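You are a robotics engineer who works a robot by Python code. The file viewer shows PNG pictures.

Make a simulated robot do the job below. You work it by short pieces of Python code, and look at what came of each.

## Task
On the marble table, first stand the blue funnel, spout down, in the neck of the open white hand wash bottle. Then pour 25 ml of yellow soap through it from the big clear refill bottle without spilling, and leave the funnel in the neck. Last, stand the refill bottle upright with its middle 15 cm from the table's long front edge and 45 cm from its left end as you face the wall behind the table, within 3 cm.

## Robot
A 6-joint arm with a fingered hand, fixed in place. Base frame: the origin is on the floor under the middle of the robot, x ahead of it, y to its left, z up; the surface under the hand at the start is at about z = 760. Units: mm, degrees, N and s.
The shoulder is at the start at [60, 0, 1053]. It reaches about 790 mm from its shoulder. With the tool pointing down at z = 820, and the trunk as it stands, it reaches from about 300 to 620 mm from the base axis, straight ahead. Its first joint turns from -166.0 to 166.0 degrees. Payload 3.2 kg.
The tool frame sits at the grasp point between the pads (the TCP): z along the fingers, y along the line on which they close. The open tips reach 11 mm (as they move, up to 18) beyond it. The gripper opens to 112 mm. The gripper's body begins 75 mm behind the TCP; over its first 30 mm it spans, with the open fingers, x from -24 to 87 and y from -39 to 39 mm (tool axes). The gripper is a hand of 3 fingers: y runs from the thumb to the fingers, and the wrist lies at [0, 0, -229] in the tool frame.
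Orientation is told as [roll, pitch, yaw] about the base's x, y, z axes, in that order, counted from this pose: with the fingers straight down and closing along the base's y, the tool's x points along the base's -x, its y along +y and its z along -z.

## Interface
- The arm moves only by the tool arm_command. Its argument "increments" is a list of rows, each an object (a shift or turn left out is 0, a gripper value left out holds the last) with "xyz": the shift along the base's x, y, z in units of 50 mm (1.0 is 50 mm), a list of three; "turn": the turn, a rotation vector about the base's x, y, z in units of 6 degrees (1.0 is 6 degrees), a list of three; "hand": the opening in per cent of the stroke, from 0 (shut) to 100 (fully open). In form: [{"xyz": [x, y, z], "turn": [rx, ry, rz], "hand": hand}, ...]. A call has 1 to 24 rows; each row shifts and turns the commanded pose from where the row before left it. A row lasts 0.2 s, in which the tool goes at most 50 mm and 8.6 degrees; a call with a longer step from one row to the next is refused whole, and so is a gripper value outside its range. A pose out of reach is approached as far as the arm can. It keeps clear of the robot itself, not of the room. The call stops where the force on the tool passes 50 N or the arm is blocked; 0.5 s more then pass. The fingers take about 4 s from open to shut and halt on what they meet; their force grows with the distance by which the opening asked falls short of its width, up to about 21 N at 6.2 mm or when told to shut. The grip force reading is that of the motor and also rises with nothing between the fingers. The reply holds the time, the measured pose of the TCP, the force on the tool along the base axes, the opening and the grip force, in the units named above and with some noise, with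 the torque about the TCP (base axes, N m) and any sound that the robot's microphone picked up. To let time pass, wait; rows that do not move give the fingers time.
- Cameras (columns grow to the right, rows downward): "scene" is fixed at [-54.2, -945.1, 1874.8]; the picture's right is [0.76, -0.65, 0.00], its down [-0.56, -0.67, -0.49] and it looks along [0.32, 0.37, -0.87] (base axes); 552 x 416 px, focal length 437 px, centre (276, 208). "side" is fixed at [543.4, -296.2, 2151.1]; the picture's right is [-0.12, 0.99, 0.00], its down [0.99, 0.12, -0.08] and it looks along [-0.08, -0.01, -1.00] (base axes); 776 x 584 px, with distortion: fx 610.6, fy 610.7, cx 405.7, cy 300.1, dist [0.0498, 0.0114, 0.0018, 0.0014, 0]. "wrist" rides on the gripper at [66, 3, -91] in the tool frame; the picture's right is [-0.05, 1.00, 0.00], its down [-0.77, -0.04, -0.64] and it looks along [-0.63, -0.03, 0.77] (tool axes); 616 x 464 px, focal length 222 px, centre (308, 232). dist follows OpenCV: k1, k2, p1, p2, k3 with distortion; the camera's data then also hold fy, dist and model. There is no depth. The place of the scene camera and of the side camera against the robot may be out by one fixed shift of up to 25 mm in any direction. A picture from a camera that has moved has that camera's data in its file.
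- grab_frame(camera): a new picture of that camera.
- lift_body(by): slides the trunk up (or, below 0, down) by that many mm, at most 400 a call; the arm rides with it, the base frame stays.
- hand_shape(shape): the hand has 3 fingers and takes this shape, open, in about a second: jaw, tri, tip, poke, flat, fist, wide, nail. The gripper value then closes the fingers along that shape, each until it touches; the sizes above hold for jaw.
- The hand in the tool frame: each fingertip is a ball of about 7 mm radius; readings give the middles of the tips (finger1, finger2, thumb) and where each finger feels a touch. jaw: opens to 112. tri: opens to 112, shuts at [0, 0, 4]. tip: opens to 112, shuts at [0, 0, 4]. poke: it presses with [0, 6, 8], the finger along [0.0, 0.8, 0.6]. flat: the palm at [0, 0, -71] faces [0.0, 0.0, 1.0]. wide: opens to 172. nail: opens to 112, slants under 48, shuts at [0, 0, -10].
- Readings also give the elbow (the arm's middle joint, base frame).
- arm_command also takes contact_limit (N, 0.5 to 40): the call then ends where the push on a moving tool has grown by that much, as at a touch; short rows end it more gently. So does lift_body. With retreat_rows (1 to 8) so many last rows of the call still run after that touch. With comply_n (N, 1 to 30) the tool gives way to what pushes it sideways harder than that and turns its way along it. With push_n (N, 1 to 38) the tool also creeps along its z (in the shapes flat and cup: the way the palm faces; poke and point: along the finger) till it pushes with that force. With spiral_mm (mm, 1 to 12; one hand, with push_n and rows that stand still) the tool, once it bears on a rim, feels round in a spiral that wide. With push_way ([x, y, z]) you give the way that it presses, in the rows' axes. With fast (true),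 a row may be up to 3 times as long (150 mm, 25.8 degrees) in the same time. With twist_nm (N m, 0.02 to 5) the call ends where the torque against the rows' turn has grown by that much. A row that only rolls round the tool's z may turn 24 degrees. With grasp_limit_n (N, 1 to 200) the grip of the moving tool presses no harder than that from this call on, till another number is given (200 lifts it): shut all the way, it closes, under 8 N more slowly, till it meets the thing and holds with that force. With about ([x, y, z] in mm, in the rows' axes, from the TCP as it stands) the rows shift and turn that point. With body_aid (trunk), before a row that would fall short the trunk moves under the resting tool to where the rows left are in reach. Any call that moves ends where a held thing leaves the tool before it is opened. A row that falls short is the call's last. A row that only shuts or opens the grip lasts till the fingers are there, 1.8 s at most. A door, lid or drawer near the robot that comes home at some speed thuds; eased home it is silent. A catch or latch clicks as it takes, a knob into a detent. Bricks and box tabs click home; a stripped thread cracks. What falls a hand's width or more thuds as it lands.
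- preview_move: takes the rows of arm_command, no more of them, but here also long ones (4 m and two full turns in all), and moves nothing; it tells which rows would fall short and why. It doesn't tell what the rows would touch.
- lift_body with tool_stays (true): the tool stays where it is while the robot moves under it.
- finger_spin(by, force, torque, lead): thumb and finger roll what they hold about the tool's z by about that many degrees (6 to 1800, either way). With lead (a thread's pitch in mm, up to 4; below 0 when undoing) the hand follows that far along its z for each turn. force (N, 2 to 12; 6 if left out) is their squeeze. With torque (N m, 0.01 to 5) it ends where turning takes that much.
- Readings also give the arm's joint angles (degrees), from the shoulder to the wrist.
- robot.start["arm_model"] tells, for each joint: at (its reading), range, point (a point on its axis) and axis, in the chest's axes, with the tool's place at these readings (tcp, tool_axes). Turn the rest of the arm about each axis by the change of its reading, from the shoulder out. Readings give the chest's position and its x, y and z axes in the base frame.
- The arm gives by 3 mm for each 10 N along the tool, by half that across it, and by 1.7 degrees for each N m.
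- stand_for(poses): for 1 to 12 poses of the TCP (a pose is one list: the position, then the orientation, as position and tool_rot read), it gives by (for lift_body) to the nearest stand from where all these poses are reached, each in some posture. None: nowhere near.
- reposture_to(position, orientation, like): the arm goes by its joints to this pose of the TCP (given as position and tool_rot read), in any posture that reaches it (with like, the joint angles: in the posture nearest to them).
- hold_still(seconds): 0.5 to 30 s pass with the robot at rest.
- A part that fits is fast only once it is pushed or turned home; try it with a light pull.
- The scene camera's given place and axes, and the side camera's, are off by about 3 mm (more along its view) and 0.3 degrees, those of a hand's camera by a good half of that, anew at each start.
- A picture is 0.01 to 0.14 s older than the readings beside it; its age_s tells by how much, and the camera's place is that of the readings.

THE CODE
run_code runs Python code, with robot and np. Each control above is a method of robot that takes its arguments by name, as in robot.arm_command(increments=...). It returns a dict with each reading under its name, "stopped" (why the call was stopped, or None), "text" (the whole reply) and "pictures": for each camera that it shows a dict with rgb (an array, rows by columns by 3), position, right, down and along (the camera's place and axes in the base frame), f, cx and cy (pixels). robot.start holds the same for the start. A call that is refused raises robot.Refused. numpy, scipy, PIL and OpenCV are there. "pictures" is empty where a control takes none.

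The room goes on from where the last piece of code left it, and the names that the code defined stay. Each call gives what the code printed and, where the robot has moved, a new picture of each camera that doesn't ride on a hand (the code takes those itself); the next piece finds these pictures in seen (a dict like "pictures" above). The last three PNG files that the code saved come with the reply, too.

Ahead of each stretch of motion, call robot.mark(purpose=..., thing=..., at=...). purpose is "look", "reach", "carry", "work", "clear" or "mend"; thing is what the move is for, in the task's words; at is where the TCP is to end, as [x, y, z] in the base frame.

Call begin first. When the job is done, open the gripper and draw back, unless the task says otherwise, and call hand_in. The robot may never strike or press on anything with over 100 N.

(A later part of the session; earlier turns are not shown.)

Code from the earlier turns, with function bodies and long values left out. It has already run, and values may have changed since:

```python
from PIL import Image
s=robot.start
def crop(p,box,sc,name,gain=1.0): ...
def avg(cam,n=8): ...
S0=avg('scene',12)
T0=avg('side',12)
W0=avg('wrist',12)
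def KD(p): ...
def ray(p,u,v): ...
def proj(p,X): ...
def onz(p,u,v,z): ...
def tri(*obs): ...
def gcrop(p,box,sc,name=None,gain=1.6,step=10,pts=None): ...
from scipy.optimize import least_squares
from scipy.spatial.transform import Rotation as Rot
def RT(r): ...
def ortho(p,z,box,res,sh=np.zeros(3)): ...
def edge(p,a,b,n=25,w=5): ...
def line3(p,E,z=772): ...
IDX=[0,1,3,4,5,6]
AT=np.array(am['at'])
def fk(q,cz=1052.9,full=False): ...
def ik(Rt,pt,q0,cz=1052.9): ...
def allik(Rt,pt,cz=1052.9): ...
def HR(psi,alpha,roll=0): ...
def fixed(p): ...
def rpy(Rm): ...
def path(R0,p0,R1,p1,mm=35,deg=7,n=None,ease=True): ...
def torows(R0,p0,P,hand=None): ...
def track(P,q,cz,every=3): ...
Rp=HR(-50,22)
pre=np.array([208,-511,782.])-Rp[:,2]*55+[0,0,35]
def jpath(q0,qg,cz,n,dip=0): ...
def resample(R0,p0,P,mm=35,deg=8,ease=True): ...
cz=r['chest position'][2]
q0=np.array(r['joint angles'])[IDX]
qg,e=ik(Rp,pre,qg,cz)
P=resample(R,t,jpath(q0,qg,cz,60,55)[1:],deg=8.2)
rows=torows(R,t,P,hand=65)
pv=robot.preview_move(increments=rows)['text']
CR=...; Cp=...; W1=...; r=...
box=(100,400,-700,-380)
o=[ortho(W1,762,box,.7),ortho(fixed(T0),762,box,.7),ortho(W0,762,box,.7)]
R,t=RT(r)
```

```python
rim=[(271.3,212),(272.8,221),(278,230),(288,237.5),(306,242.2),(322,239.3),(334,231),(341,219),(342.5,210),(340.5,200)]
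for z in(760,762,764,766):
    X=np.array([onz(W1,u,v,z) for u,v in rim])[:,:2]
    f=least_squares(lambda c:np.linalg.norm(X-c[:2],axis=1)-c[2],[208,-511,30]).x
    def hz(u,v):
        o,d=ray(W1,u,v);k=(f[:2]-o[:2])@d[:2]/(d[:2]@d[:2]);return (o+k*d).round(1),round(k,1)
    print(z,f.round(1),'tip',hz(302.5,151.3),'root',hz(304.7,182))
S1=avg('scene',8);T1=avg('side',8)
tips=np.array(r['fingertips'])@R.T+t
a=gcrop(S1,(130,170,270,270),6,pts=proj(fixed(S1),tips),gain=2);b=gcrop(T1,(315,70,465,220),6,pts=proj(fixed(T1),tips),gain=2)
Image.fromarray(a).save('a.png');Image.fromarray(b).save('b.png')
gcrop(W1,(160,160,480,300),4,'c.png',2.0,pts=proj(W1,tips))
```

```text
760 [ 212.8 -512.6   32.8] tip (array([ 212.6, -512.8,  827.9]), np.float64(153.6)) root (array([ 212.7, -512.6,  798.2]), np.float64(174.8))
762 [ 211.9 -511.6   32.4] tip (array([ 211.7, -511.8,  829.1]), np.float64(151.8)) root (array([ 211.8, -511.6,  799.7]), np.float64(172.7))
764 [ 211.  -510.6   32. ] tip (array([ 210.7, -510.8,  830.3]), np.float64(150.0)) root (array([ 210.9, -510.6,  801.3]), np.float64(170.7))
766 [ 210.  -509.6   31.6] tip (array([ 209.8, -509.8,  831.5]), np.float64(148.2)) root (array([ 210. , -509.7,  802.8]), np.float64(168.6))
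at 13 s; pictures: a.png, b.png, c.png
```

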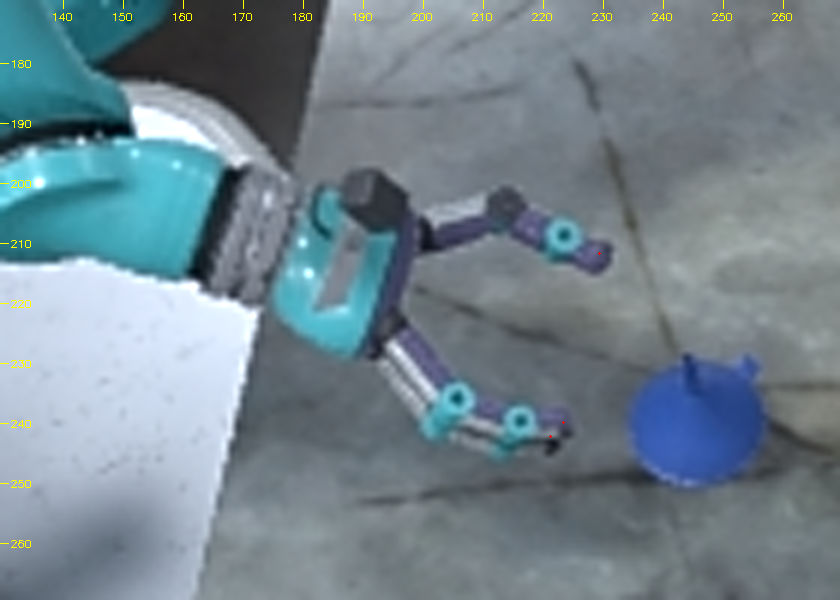

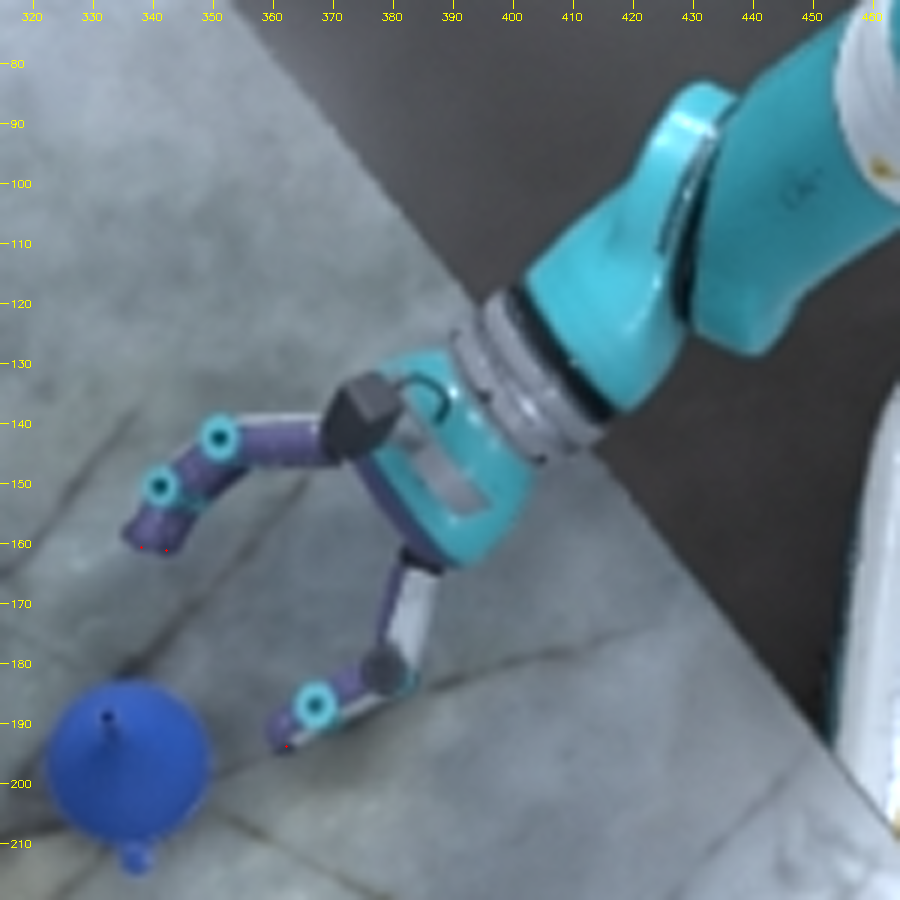

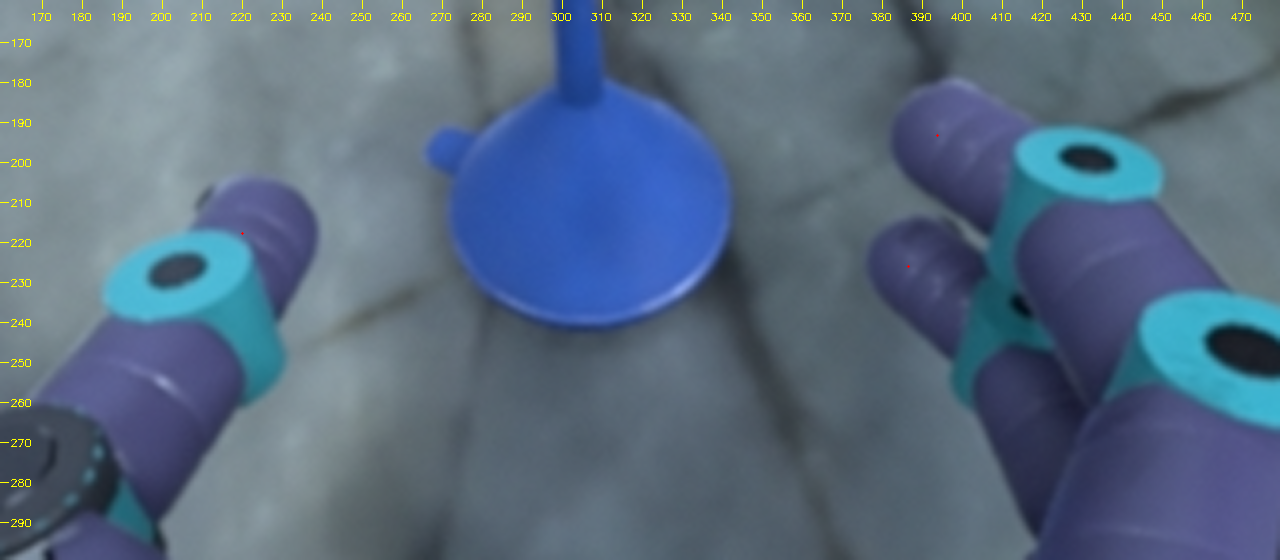

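```python
def show(r,keys=('time_s','position','tool_rot','wrist_force','opening','grip_force','fingertips','joint angles','stopped')):
    for l in r['text'].split('\n'):
        if not l.startswith(('chest','trunk','elbow','shape','joints allow')): print(l)
    if r['stopped']:print('STOPPED',r['stopped'])
def run(P,hand=None,**kw):
    global CR,Cp,r
    for i in range(0,len(P),24):
        Q=P[i:i+24];h=hand[i:i+24] if hasattr(hand,'__len__') else hand
        r=robot.arm_command(increments=torows(CR,Cp,Q,h),**kw)
        if r['stopped']:
            CR,Cp=RT(r);print('STOPPED',r['stopped']);break
        CR,Cp=Q[-1][0],np.array(Q[-1][1],float)
    return r
def go(Rm,p,hand=None,mm=30,deg=8,**kw): return run(resample(CR,Cp,[(Rm,p)],mm,deg),hand,**kw)
Rg=HR(-50,16);FC=np.array([210,-510.3,764.])
g=FC+[0,0,19]-Rg[:,2]*4.5+Rg[:,1]*3.3
print(g)
go(Rg,g+[0,0,16],hand=58,mm=20);show(r)
W2=avg('wrist',6);gcrop(W2,(190,130,430,320),5,'a.png',2.0)
```

```text
[ 204.69156135 -509.1075378   784.2403681 ]
time_s: 14.6
position: [206.1, -508.0, 798.8]
tool_rot: [1.0, 74.0, 131.1]
wrist_force: [-0.5, -0.6, 0.1]
wrist_torque: [0.02, -0.01, 0.03]
opening: 64.0
grip_force: 0.1
fingertips: [[10.0, 39.1, 4.0], [-9.3, 39.3, 3.4], [0.1, -40.1, 4.6]]
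joint angles: [89.2, 42.5, 0.0, 118.9, 116.0, 70.6, -96.4]
at 15 s; pictures: scene, side, a.png
```

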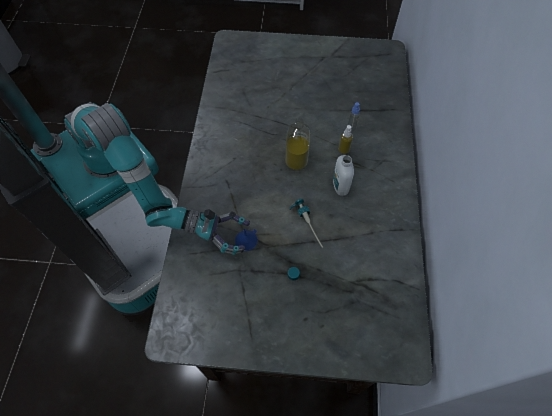

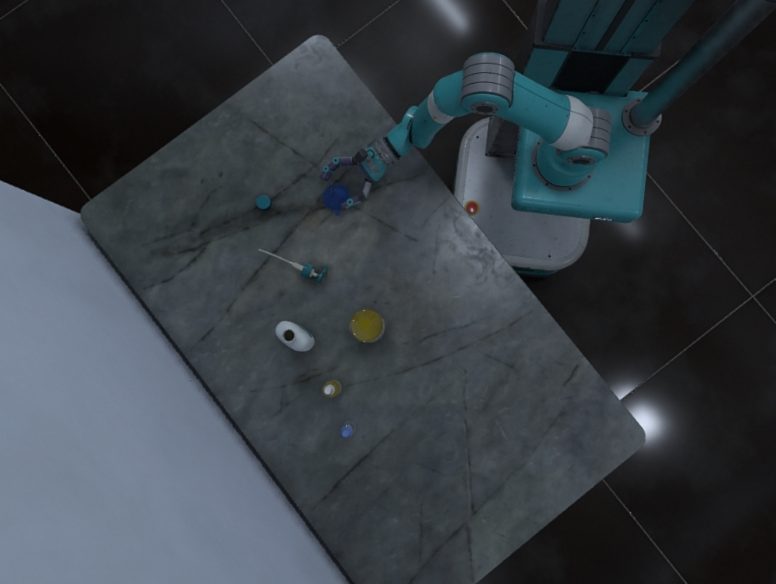

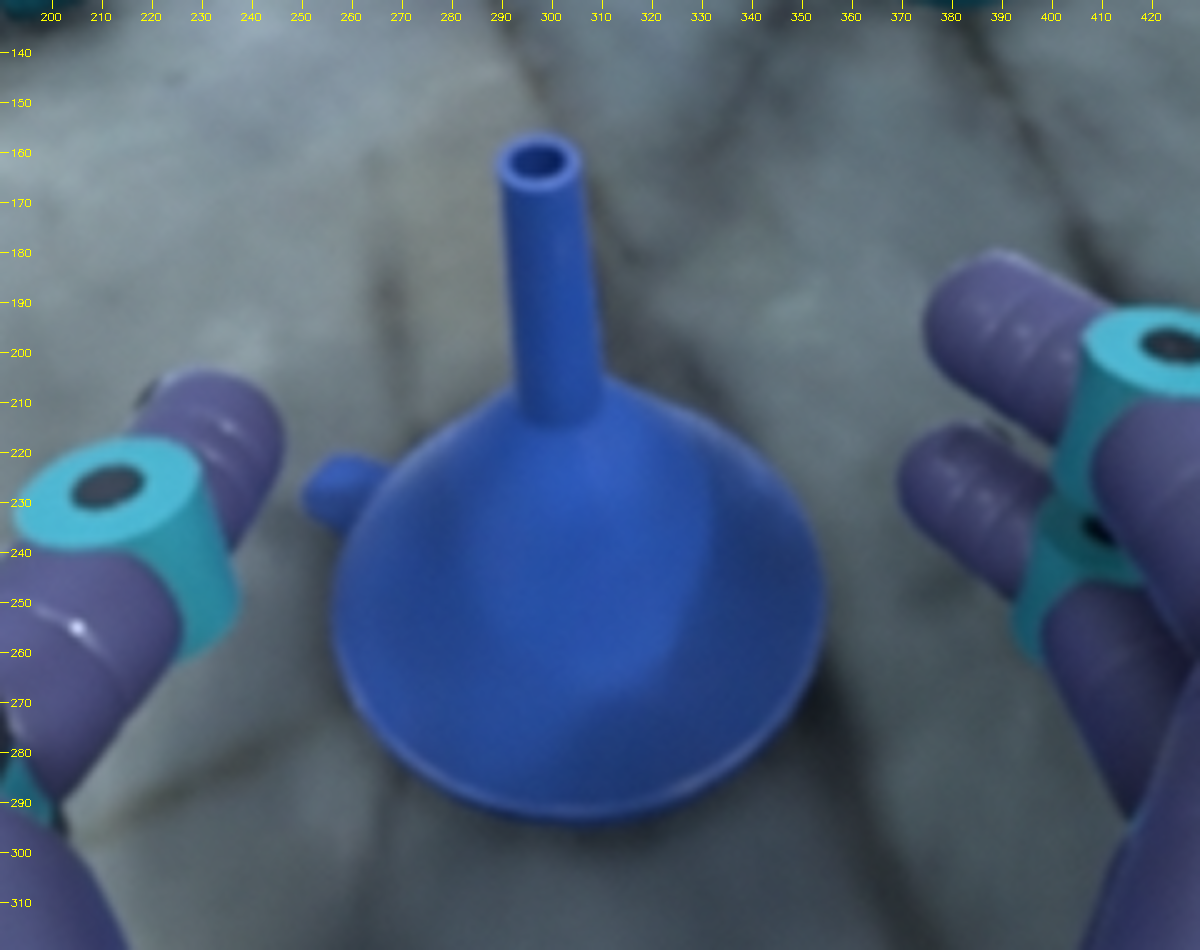

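```python
rim2=[(255.8,252),(257.6,264),(265,278),(280,289.5),(305,294.8),(328,290.3),(344,278.5),(353,262),(354.8,249),(352,235)]
print(tri((W1,302.5,151.3),(W2,297.2,161.7)),tri((W1,304.7,182),(W2,301.5,208.5)))
for z in(758,760,762,764,766,768):
  out=[]
  for Wp,rm,tp,ro in((W1,rim,(302.5,151.3),(304.7,182)),(W2,rim2,(297.2,161.7),(301.5,208.5))):
    X=np.array([onz(Wp,u,v,z) for u,v in rm])[:,:2]
    f=least_squares(lambda c:np.linalg.norm(X-c[:2],axis=1)-c[2],[208,-511,30]).x
    def hz(u,v):
        o,d=ray(Wp,u,v);k=(f[:2]-o[:2])@d[:2]/(d[:2]@d[:2]);return round((o+k*d)[2],1)
    out+=[f.round(1),hz(*tp),hz(*ro)]
  print(z,*out)
# plane height by photo consistency
from scipy.ndimage import gaussian_filter as gf
def hp(a): g=a.mean(2);return gf(g,1.5)-gf(g,8)
for nm,box in [('far',(262,330,-660,-560)),('right',(90,190,-700,-620)),('near',(130,175,-480,-440))]:
  for pa,pb,n2 in((W1,W2,'12'),(W0,W2,'02'),(W0,W1,'01')):
    zs=np.arange(750,776,1.);cc=[np.corrcoef(hp(ortho(pa,z,box,1)).ravel(),hp(ortho(pb,z,box,1)).ravel())[0,1] for z in zs]
    print(nm,n2,zs[np.argmax(cc)],round(max(cc),2))
R,t=RT(r);print(R.T@(W2['position']-t),Cp)
print(fk(np.array(r['joint angles'])[IDX],903.7)[1])
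```

```text
(array([ 218.4, -518.7,  820.4]), [0.3, 0.3]) (array([ 198.8, -497.8,  820.8]), [0.5, 0.5])
758 [ 213.7 -513.6   33.2] 826.7 796.6 [ 212.3 -511.8   33.3] 827.4 797.4
760 [ 212.8 -512.6   32.8] 827.9 798.2 [ 211.5 -511.    32.8] 828.3 798.8
762 [ 211.9 -511.6   32.4] 829.1 799.7 [ 210.6 -510.1   32.3] 829.2 800.2
764 [ 211.  -510.6   32. ] 830.3 801.3 [ 209.8 -509.3   31.8] 830.2 801.6
766 [ 210.  -509.6   31.6] 831.5 802.8 [ 209.  -508.4   31.3] 831.1 803.0
768 [ 209.1 -508.6   31.2] 832.7 804.4 [ 208.1 -507.6   30.7] 832.0 804.3
far 12 775.0 0.87
far 02 775.0 0.4
far 01 767.0 0.63
right 12 763.0 0.93
right 02 755.0 0.92
right 01 754.0 0.95
near 12 751.0 0.12
near 02 758.0 0.23
near 01 771.0 0.66
[ 65.5496064    4.15446352 -91.32841581] [ 204.69156135 -509.1075378   800.2403681 ]
[ 205.22958445 -508.55063681  799.02893549]
at 15 s; pictures: none, as the robot has not moved
```

```python
FC=np.array([210.8,-510.5,762.])
g=FC-Rg[:,2]*4.0+Rg[:,1]*3.3;g[2]=782.2
go(Rg,g,mm=8,contact_limit=5);show(r)
if not r['stopped']:
    r=robot.arm_command(increments=[{'hand':0}],grasp_limit_n=4);show(r)
W3=avg('wrist',3);gcrop(W3,(190,100,430,320),4,'a.png',2.0)
```

```text
time_s: 15.9
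position: [205.1, -508.3, 781.6]
tool_rot: [1.2, 73.9, 131.0]
wrist_force: [-0.2, 0.5, -0.4]
wrist_torque: [0.01, -0.02, -0.01]
opening: 64.0
grip_force: 0.0
fingertips: [[10.0, 39.1, 4.0], [-9.3, 39.3, 3.4], [0.1, -40.1, 4.6]]
joint angles: [89.1, 45.7, 0.0, 118.1, 116.3, 72.7, -99.0]
time_s: 18.2
position: [205.1, -508.1, 781.7]
tool_rot: [0.9, 73.9, 130.9]
wrist_force: [-0.5, 0.7, 0.5]
mean force: [-0.11, 0.1, 0.34]
wrist_torque: [0.0, -0.03, 0.01]
opening: 37.6
grip_force: 3.1
fingertips: [[9.7, 15.9, 4.4], [-10.1, 29.0, 5.6], [-0.4, -30.2, 3.2]]
touch: [[6.0, 11.1, 4.3], [-12.8, 24.5, 7.6], [-3.0, -25.3, 5.9]]
joint angles: [89.1, 45.7, 0.0, 118.1, 116.3, 72.6, -98.9]
at 18 s; pictures: scene, side, a.png
```

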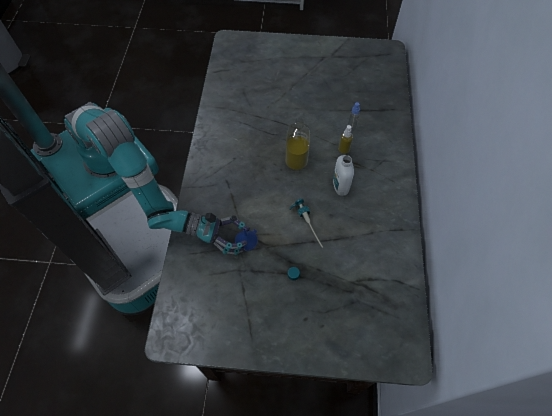

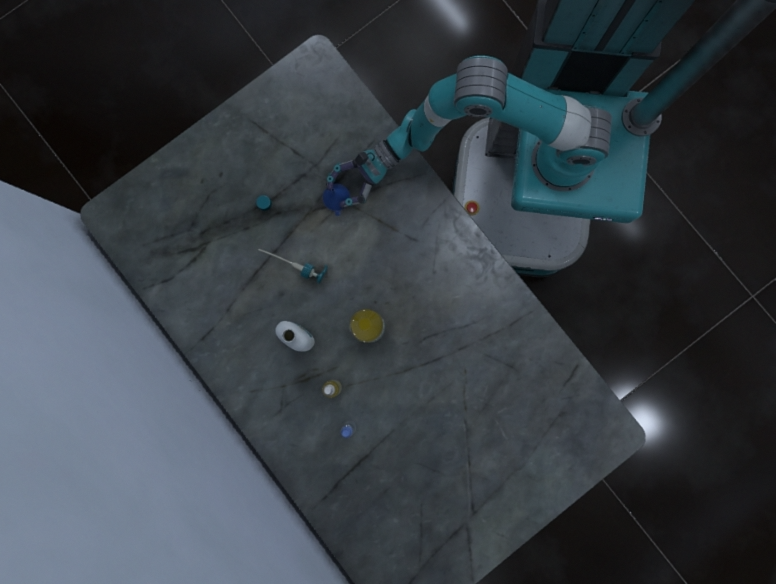

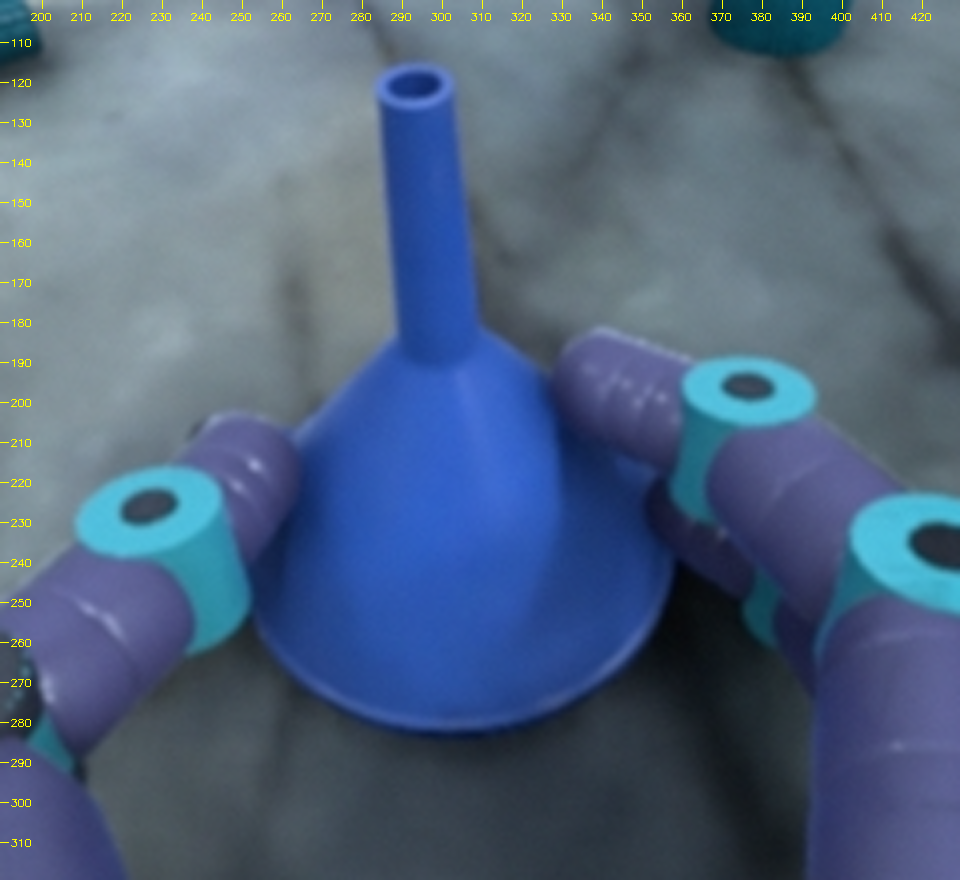

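```python
r3=r
robot.mark(purpose='carry',thing='blue funnel',at=[532,-552,912])
run([(Rg,Cp+[0,0,d]) for d in(2,5,9,12)]);show(r)
W4=avg('wrist',3);gcrop(W4,(190,100,430,320),4,'a.png',2.0)
```

```text
STOPPED stopped in row 4: the held thing left the tool; the commanded pose is now the measured one
time_s: 19.5
position: [206.1, -508.3, 793.2]
tool_rot: [0.9, 73.9, 130.9]
wrist_force: [-0.6, -0.3, 1.1]
wrist_torque: [-0.02, -0.01, 0.01]
opening: 21.5
grip_force: 0.0
fingertips: [[10.2, 8.5, 4.8], [-10.1, 21.2, 5.2], [0.1, -22.0, 3.8]]
touch: [[6.8, 4.2, 6.7], [-13.0, 16.2, 6.7], [-3.1, -16.1, 6.0]]
joint angles: [89.1, 43.6, 0.0, 118.6, 116.3, 71.3, -97.3]
stopped in row 4: the held thing left the tool; the commanded pose is now the measured one
STOPPED stopped in row 4: the held thing left the tool; the commanded pose is now the measured one
at 20 s; pictures: scene, side, a.png
```

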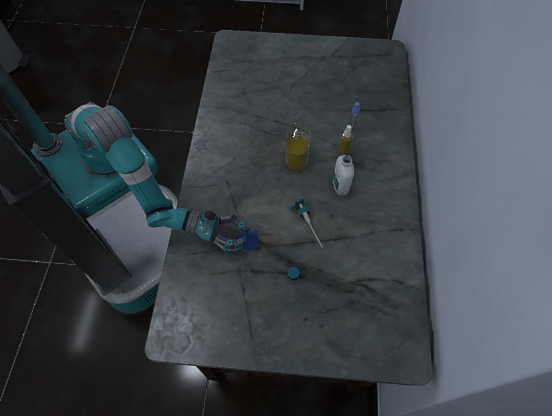

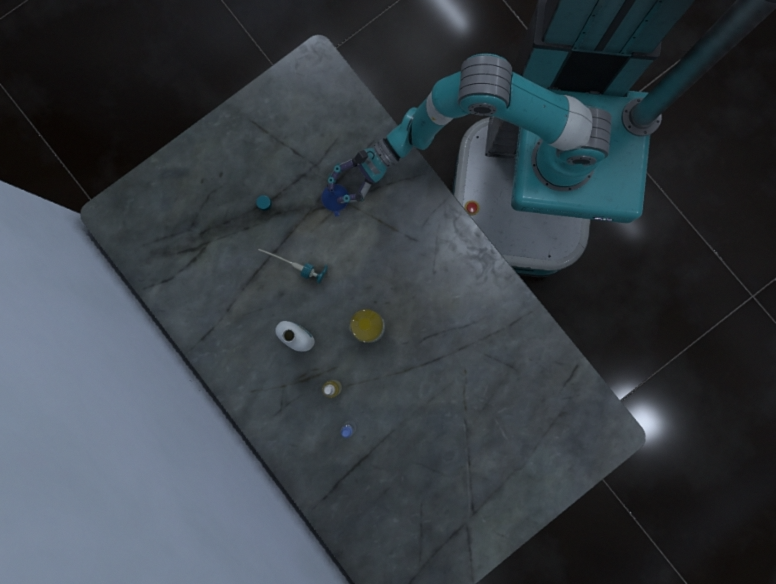

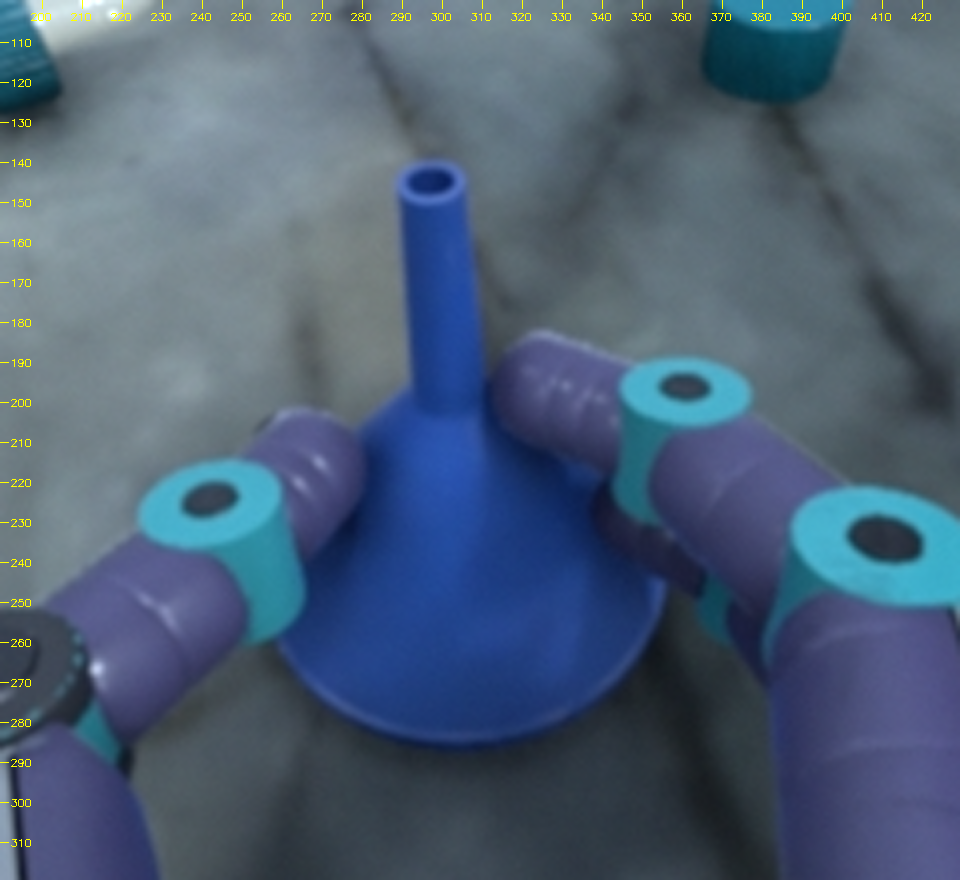

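```python
def bluemask(p):
    a=p['rgb'].astype(np.float32);return (a[...,2]-0.5*(a[...,0]+a[...,1]))/(a.sum(2)+1)
for Wp,rr,tp,ro,near in((W2,None,(297.2,161.7),(301.5,208.5),(305,294.8)),(W3,r3,(293.1,120.4),(298.8,184),(303,283.7)),(W4,r,(297,144.6),(301.5,197.5),(304,286.3))):
    a=onz(Wp,*tp,829.2);b=onz(Wp,*ro,800.2);c=onz(Wp,*near,762)+32.3*np.array([.643,-.766,0])
    print(a.round(1),b.round(1),c.round(1))
    if rr:
        R,t=RT(rr);print('  tool',(R.T@(a-t)).round(1),(R.T@(b-t)).round(1),'cam',(R.T@(Wp['position']-t)).round(1))
R,t=RT(r);tips=np.array(r['fingertips'])@R.T+t
gcrop(W4,(230,170,380,260),8,'a.png',2.0,pts=proj(W4,tips))
print(proj(W4,tips))
```

```text
[ 210.6 -510.2  829.2] [ 210.6 -510.1  800.2] [ 210.9 -510.1  762. ]
[ 212.7 -511.8  829.2] [ 212.5 -511.4  800.2] [ 212.9 -511.4  762. ]
  tool [47.8 -3.2 -5.8] [19.8 -3.5  1.9] cam [ 66.3   2.9 -88.9]
[ 213.9 -513.3  829.2] [ 213.3 -512.5  800.2] [ 214.3 -512.4  762. ]
  tool [37.1 -2.6 -1.5] [ 8.9 -2.8  5.6] cam [ 65.7   3.3 -91. ]
[[324.14689134 195.13568566]
 [347.22026898 226.25195056]
 [265.73533448 215.36094147]]
at 20 s; pictures: a.png
```

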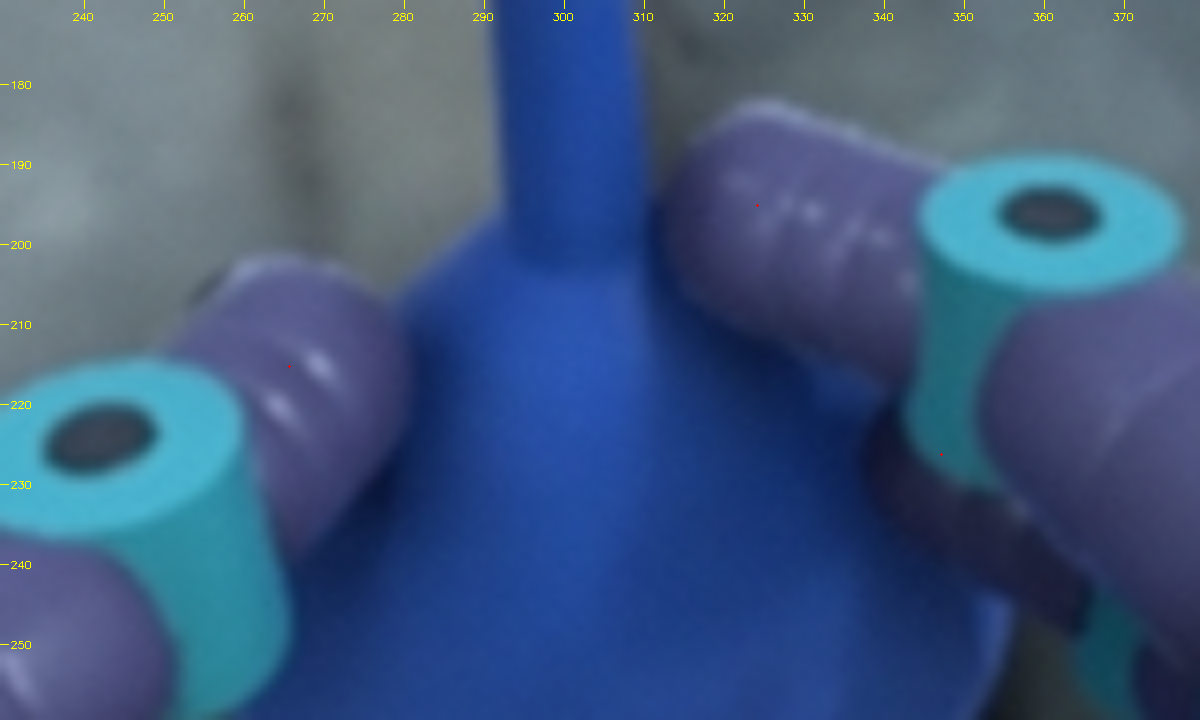

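```python
d=CR@np.array([11.6,-2.2,1.5])
robot.mark(purpose='mend',thing='blue funnel',at=(Cp+d).tolist())
run([(CR,Cp+d*f) for f in(.15,.55,.9,1)],hand=[27,27,25,22]);show(r)
W5=avg('wrist',2);a=gcrop(W5,(220,140,400,300),4,None,2.0)
R,t=RT(r);print('root tool',R.T@(np.array([213.5,-512.7,803])-t))
r=robot.arm_command(increments=[{'hand':0}],grasp_limit_n=5);show(r)
W6=avg('wrist',3);b=gcrop(W6,(220,140,400,300),4,None,2.0)
Image.fromarray(np.hstack([a,b])).save('a.png')
```

```text
time_s: 20.7
position: [212.7, -511.7, 803.6]
tool_rot: [0.9, 73.9, 130.9]
wrist_force: [-0.9, -0.2, 0.2]
wrist_torque: [0.0, 0.01, -0.03]
opening: 25.7
grip_force: 0.0
fingertips: [[9.8, 20.1, 4.3], [-9.4, 19.6, 5.4], [0.1, -20.2, 3.5]]
joint angles: [88.1, 42.0, 0.0, 118.3, 117.1, 69.2, -95.2]
root tool [-0.22160287  0.02812687  1.39646018]
time_s: 22.6
position: [212.5, -511.7, 803.7]
tool_rot: [0.9, 73.9, 131.0]
wrist_force: [0.1, 0.2, -0.3]
mean force: [-0.03, -0.05, 0.29]
wrist_torque: [-0.03, -0.01, -0.02]
opening: 10.6
grip_force: 3.5
fingertips: [[10.6, 7.0, 4.2], [-10.5, 13.4, 4.0], [0.3, -15.3, 3.9]]
touch: [[9.3, 0.9, 2.4], [-11.8, 7.7, 5.8], [-1.8, -8.9, 4.0]]
joint angles: [88.1, 42.0, 0.0, 118.3, 117.1, 69.3, -95.3]
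at 23 s; pictures: scene, side, a.png
```

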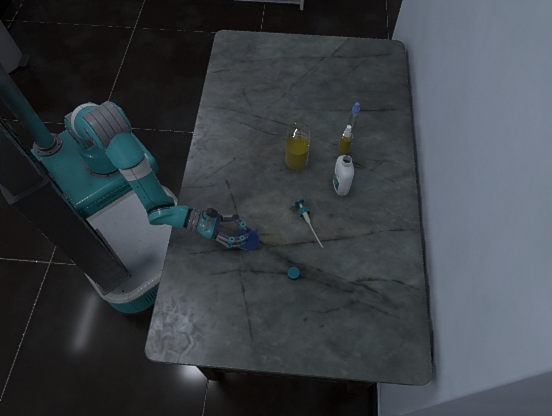

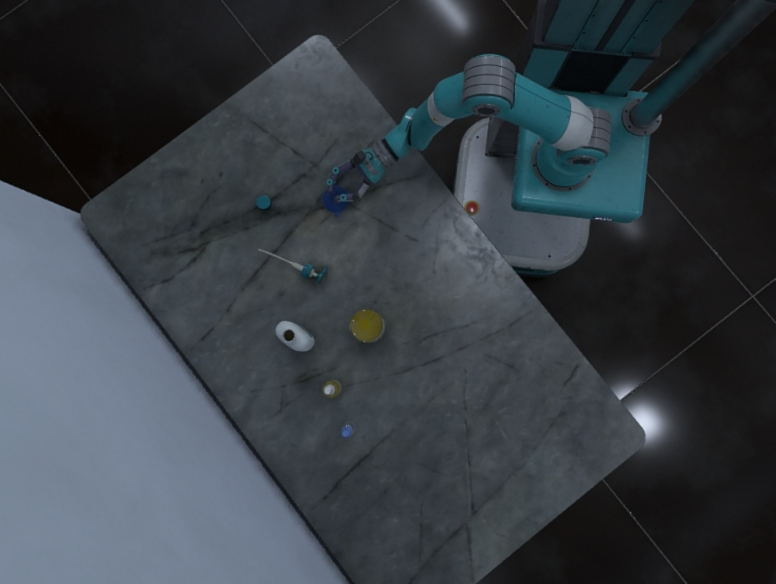

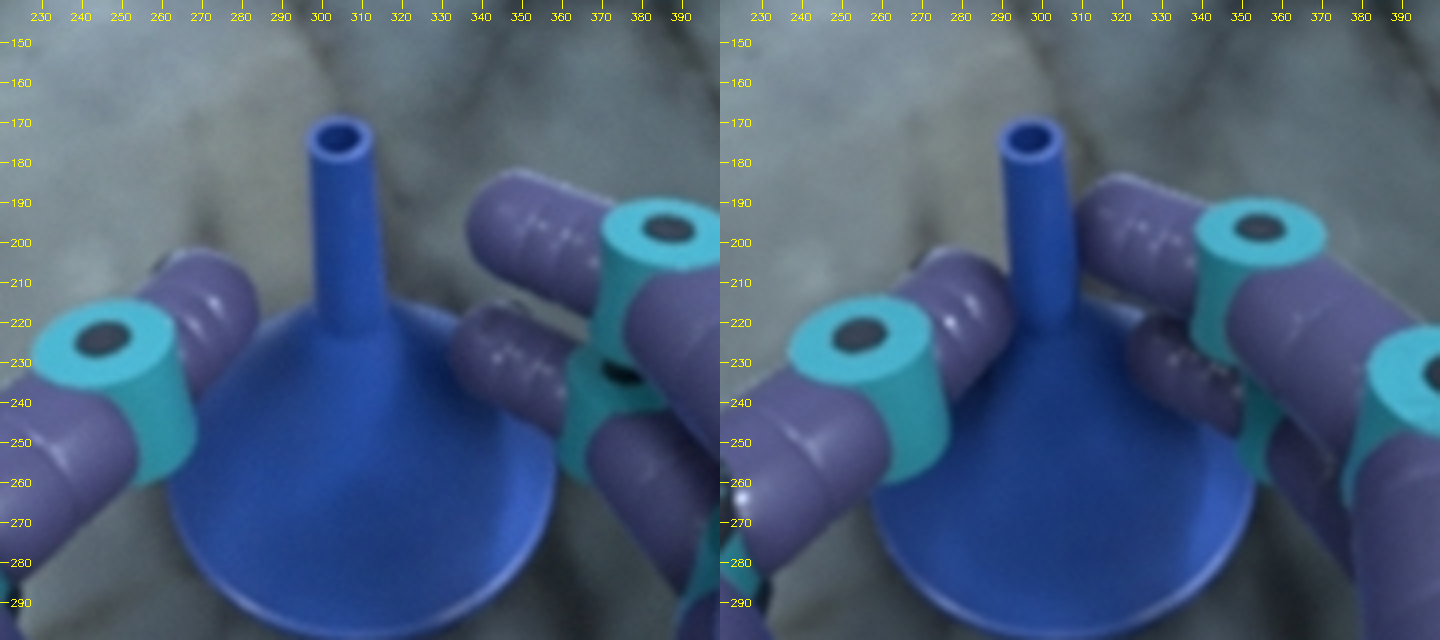

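```python
robot.mark(purpose='carry',thing='blue funnel',at=[532,-552,920])
run([(CR,Cp+[0,0,d]) for d in(2,6,12,18)]);show(r)
W7=avg('wrist',3);b=gcrop(W7,(220,140,400,310),4,None,2.0);a=gcrop(W6,(220,140,400,310),4,None,2.0)
Image.fromarray(np.hstack([a,b])).save('a.png')
```

```text
time_s: 23.8
position: [211.2, -510.7, 822.0]
tool_rot: [1.3, 73.9, 131.3]
wrist_force: [0.3, -0.4, 0.4]
wrist_torque: [0.01, 0.0, 0.02]
opening: 9.1
grip_force: 3.9
fingertips: [[10.6, 7.0, 4.2], [-10.8, 12.2, 4.2], [0.4, -14.1, 4.2]]
touch: [[9.0, -0.3, 3.2], [-12.6, 6.7, 6.0], [-1.2, -9.3, 5.2]]
joint angles: [88.3, 38.7, 0.0, 118.9, 116.5, 66.9, -92.3]
at 24 s; pictures: scene, side, a.png
```

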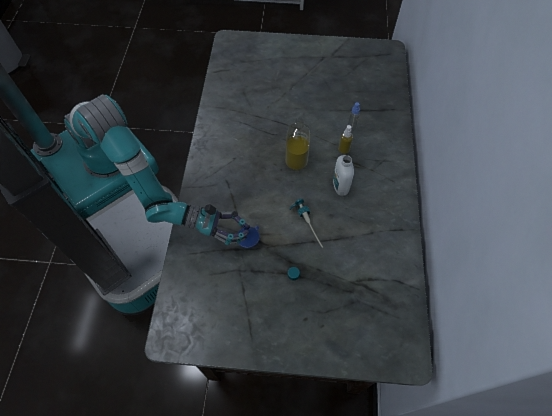

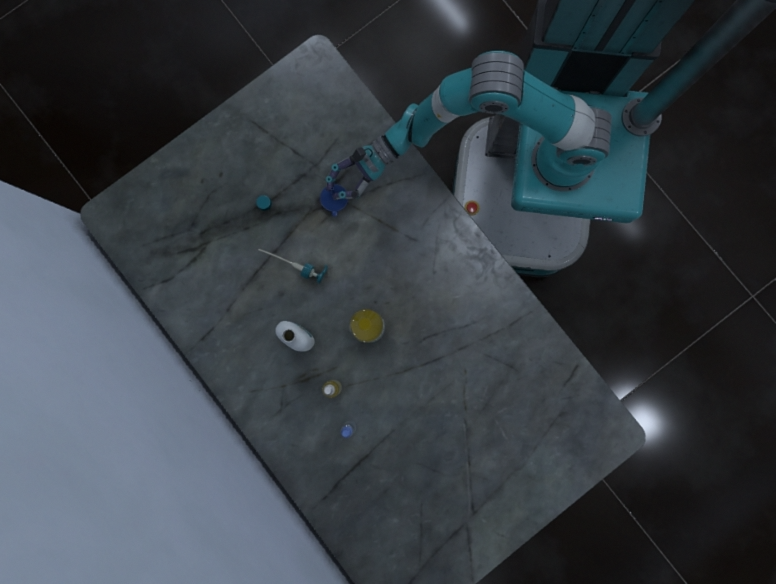

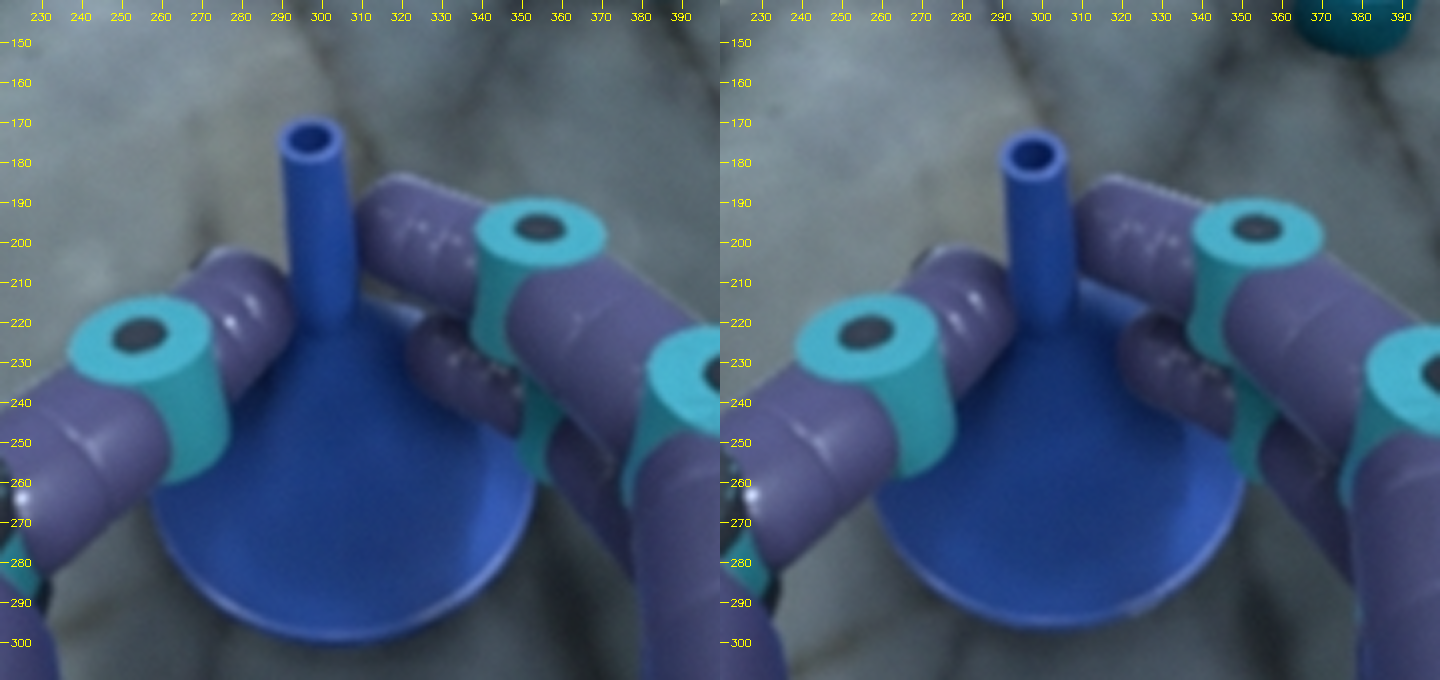

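```python
r=robot.hold_still(seconds=1.5);show(r)
W8=avg('wrist',3);b=gcrop(W8,(220,140,400,310),4,None,2.0);a=gcrop(W7,(220,140,400,310),4,None,2.0)
Image.fromarray(np.hstack([a,b])).save('a.png')
```

```text
time_s: 25.3
position: [211.2, -510.7, 821.9]
tool_rot: [1.0, 73.8, 131.1]
wrist_force: [-0.5, 0.1, 0.2]
mean force: [0.07, -0.01, 0.1]
wrist_torque: [0.0, -0.03, 0.03]
opening: 10.3
grip_force: 3.2
fingertips: [[10.6, 7.0, 4.2], [-10.8, 12.2, 4.2], [0.0, -14.9, 2.3]]
touch: [[9.4, 1.5, 3.4], [-12.8, 8.3, 6.7], [-1.1, -9.0, 4.2]]
joint angles: [88.4, 38.7, 0.0, 118.9, 116.4, 67.0, -92.2]
at 25 s; pictures: scene, side, a.png
```

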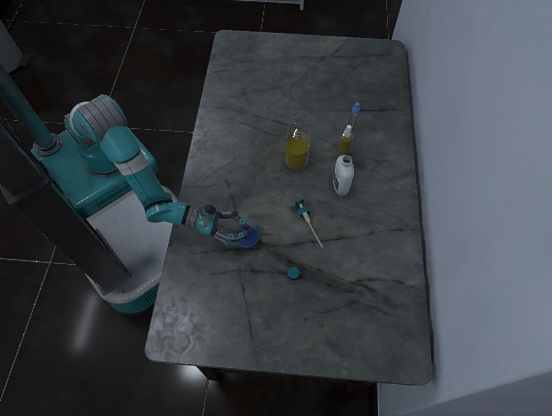

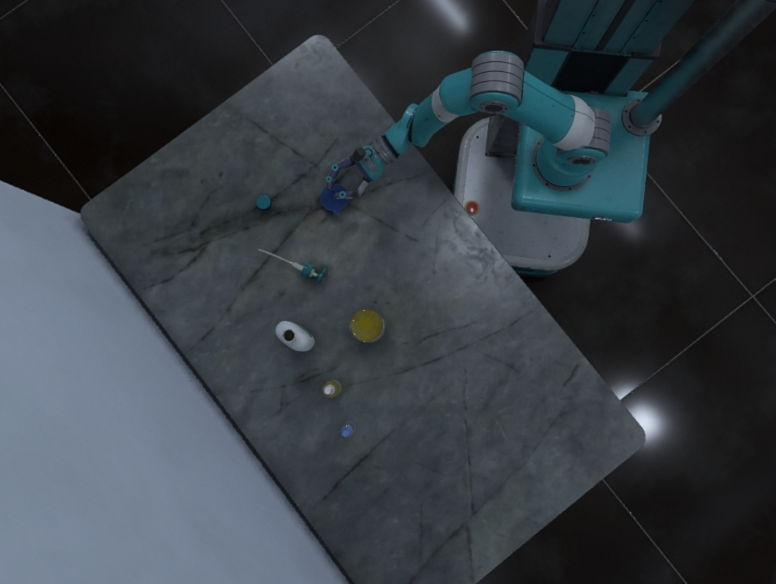

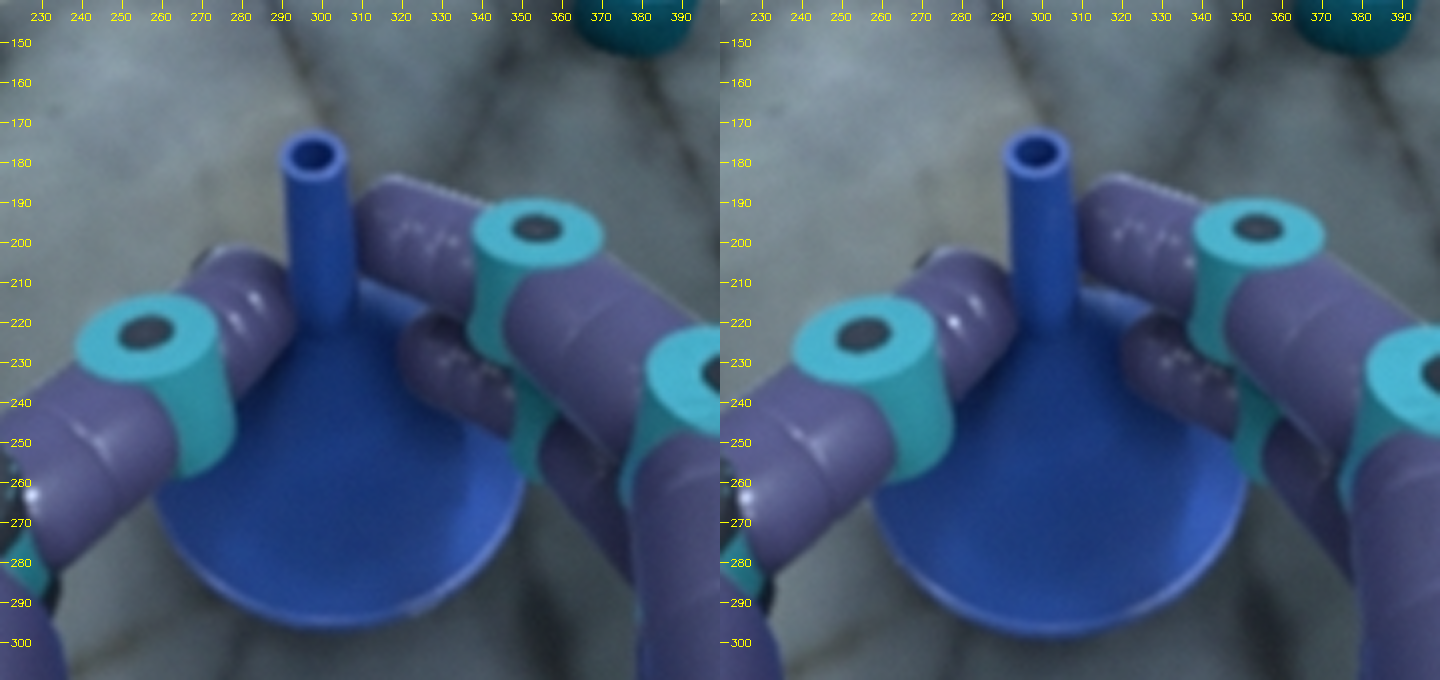

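```python
# mean camera pose in the tool frame
CT={'position':np.array([65.9,3.4,-90.5]),'f':221.6,'cx':308.,'cy':232.}
R0_,_=RT(s);M=np.stack([R0_.T@W0[k] for k in('right','down','along')],1)
R1_,_=RT(r);M2=np.stack([R1_.T@W8[k] for k in('right','down','along')],1)
M=Rot.from_matrix([M,M2]).mean().as_matrix()
CT['right'],CT['down'],CT['along']=M.T
def fitfunnel(cam,tp,ro,rimp,x0):
    def un(x):
        a=np.array([1,x[3],x[4]]) if cam is CT else np.array([x[3],x[4],-1.]);return x[:3],a/np.linalg.norm(a)
    def f(x):
        c,a=un(x);res=[]
        if tp is not None: res+=list(proj(cam,c+a*29)[0]-tp)
        if ro is not None: res+=list(proj(cam,c)[0]-ro)
        m=c-a*38.2
        for u,v in rimp:
            o,d=ray(cam,u,v);X=o+d*((m-o)@a)/(d@a);res.append(1.6*(np.linalg.norm(X-m)-32.3))
        return np.r_[res,0.3*(x[:3]-x0[:3])]
    q=least_squares(f,x0);return un(q.x),q.fun.round(1)
(c,a),e=fitfunnel(CT,(297,173.8),(301,218.2),[(257.5,262),(263,279),(280,295),(304,300.5),(328,295),(346,279),(353,259)],np.array([-3,-3.5,3,0,-.28]));print(c,a,e)
(fc,fa),e=fitfunnel(CT,(298.5,177.2),(301,217.8),[(257.3,262),(263,278),(280,293.3),(303,298.5),(328,292.7),(344,278),(351,258)],np.array([-3.5,-3.5,4,0,-.28]));print(fc,fa,e)
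NK=np.array([535.7,-552.4,900.])
Rpl=HR(-30,-18.5,180)
endp=NK+[0,0,55]-np.array([.866,-.5,0])*40
P=[]
for u in np.linspace(0,1,61)[1:]:
    p=Cp+(endp-Cp)*u**1.2;p[2]=Cp[2]+(endp[2]-Cp[2])*(1-(1-u)**2.5)
    P.append((HR(-50+20*u,16-34.5*u,180*u),p))
P=resample(CR,Cp,P,mm=25,deg=8.2);print(len(P))
track(P,np.array(r['joint angles'])[IDX],903.7,4)
pv=robot.preview_move(increments=torows(CR,Cp,P))['text'];print(pv)
if pv.startswith('every'):
    run(P);show(r)
    W9=avg('wrist',4);gcrop(W9,(0,0,616,464),2,'a.png',1.5,20)
```

```text
[-3.09560509 -3.46934708  6.22912015] [ 0.96530651  0.0048182  -0.26107494] [-0.1  0.6  0.3 -1.  -0.3 -0.4  0.  -0.1  0.1 -0.3 -0.3 -0.   0.   1. ]
[-3.81272501 -3.4661658   6.74606173] [ 0.9531531   0.02438504 -0.30150378] [-0.2  0.1  0.4 -0.  -0.5 -0.2  0.1 -0.   0.4 -0.2 -0.4 -0.1  0.   0.8]
24
0 [ 88.  38. 119. 116.  67. -88.] dq 5.0 e 0.0 tcp [ 214. -511.  829.] wr [  71. -343.  889.]
4 [ 84.  35. 116. 116.  69. -53.] dq 8.0 e 0.0 tcp [ 253. -514.  879.] wr [  96. -351.  915.]
8 [ 79.  35. 111. 118.  72. -20.] dq 8.0 e 0.0 tcp [ 301. -517.  914.] wr [ 132. -363.  926.]
12 [ 73.  39. 104. 121.  74.  11.] dq 8.0 e 0.0 tcp [ 353. -521.  937.] wr [ 175. -378.  925.]
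16 [ 67.  45.  95. 123.  76.  41.] dq 8.0 e 0.0 tcp [ 408. -525.  950.] wr [ 224. -394.  914.]
20 [ 62.  53.  82. 126.  77.  72.] dq 8.0 e 0.0 tcp [ 465. -530.  955.] wr [ 277. -412.  896.]
23 [ 59.  60.  70. 128.  76.  93.] dq 4.0 e 0.0 tcp [ 501. -532.  955.] wr [ 313. -424.  882.]
every row is in reach
fingertips at the last pose, as now bent (base frame): [[511.0, -531.0, 946.0], [508.0, -523.0, 965.0], [497.0, -547.0, 955.0]]
time_s: 30.5
position: [501.7, -531.3, 953.6]
tool_rot: [-179.6, -71.6, 149.5]
wrist_force: [0.2, 0.1, -0.1]
wrist_torque: [0.0, -0.01, 0.01]
opening: 10.2
grip_force: 3.2
fingertips: [[10.6, 7.0, 4.2], [-9.4, 11.2, 3.9], [0.0, -14.9, 2.3]]
touch: [[8.8, 1.1, 3.5], [-12.8, 6.8, 5.5], [-0.8, -10.2, 3.6]]
joint angles: [59.1, 59.6, 0.0, 70.4, 128.1, 75.9, 92.9]
at 30 s; pictures: scene, side, a.png
```

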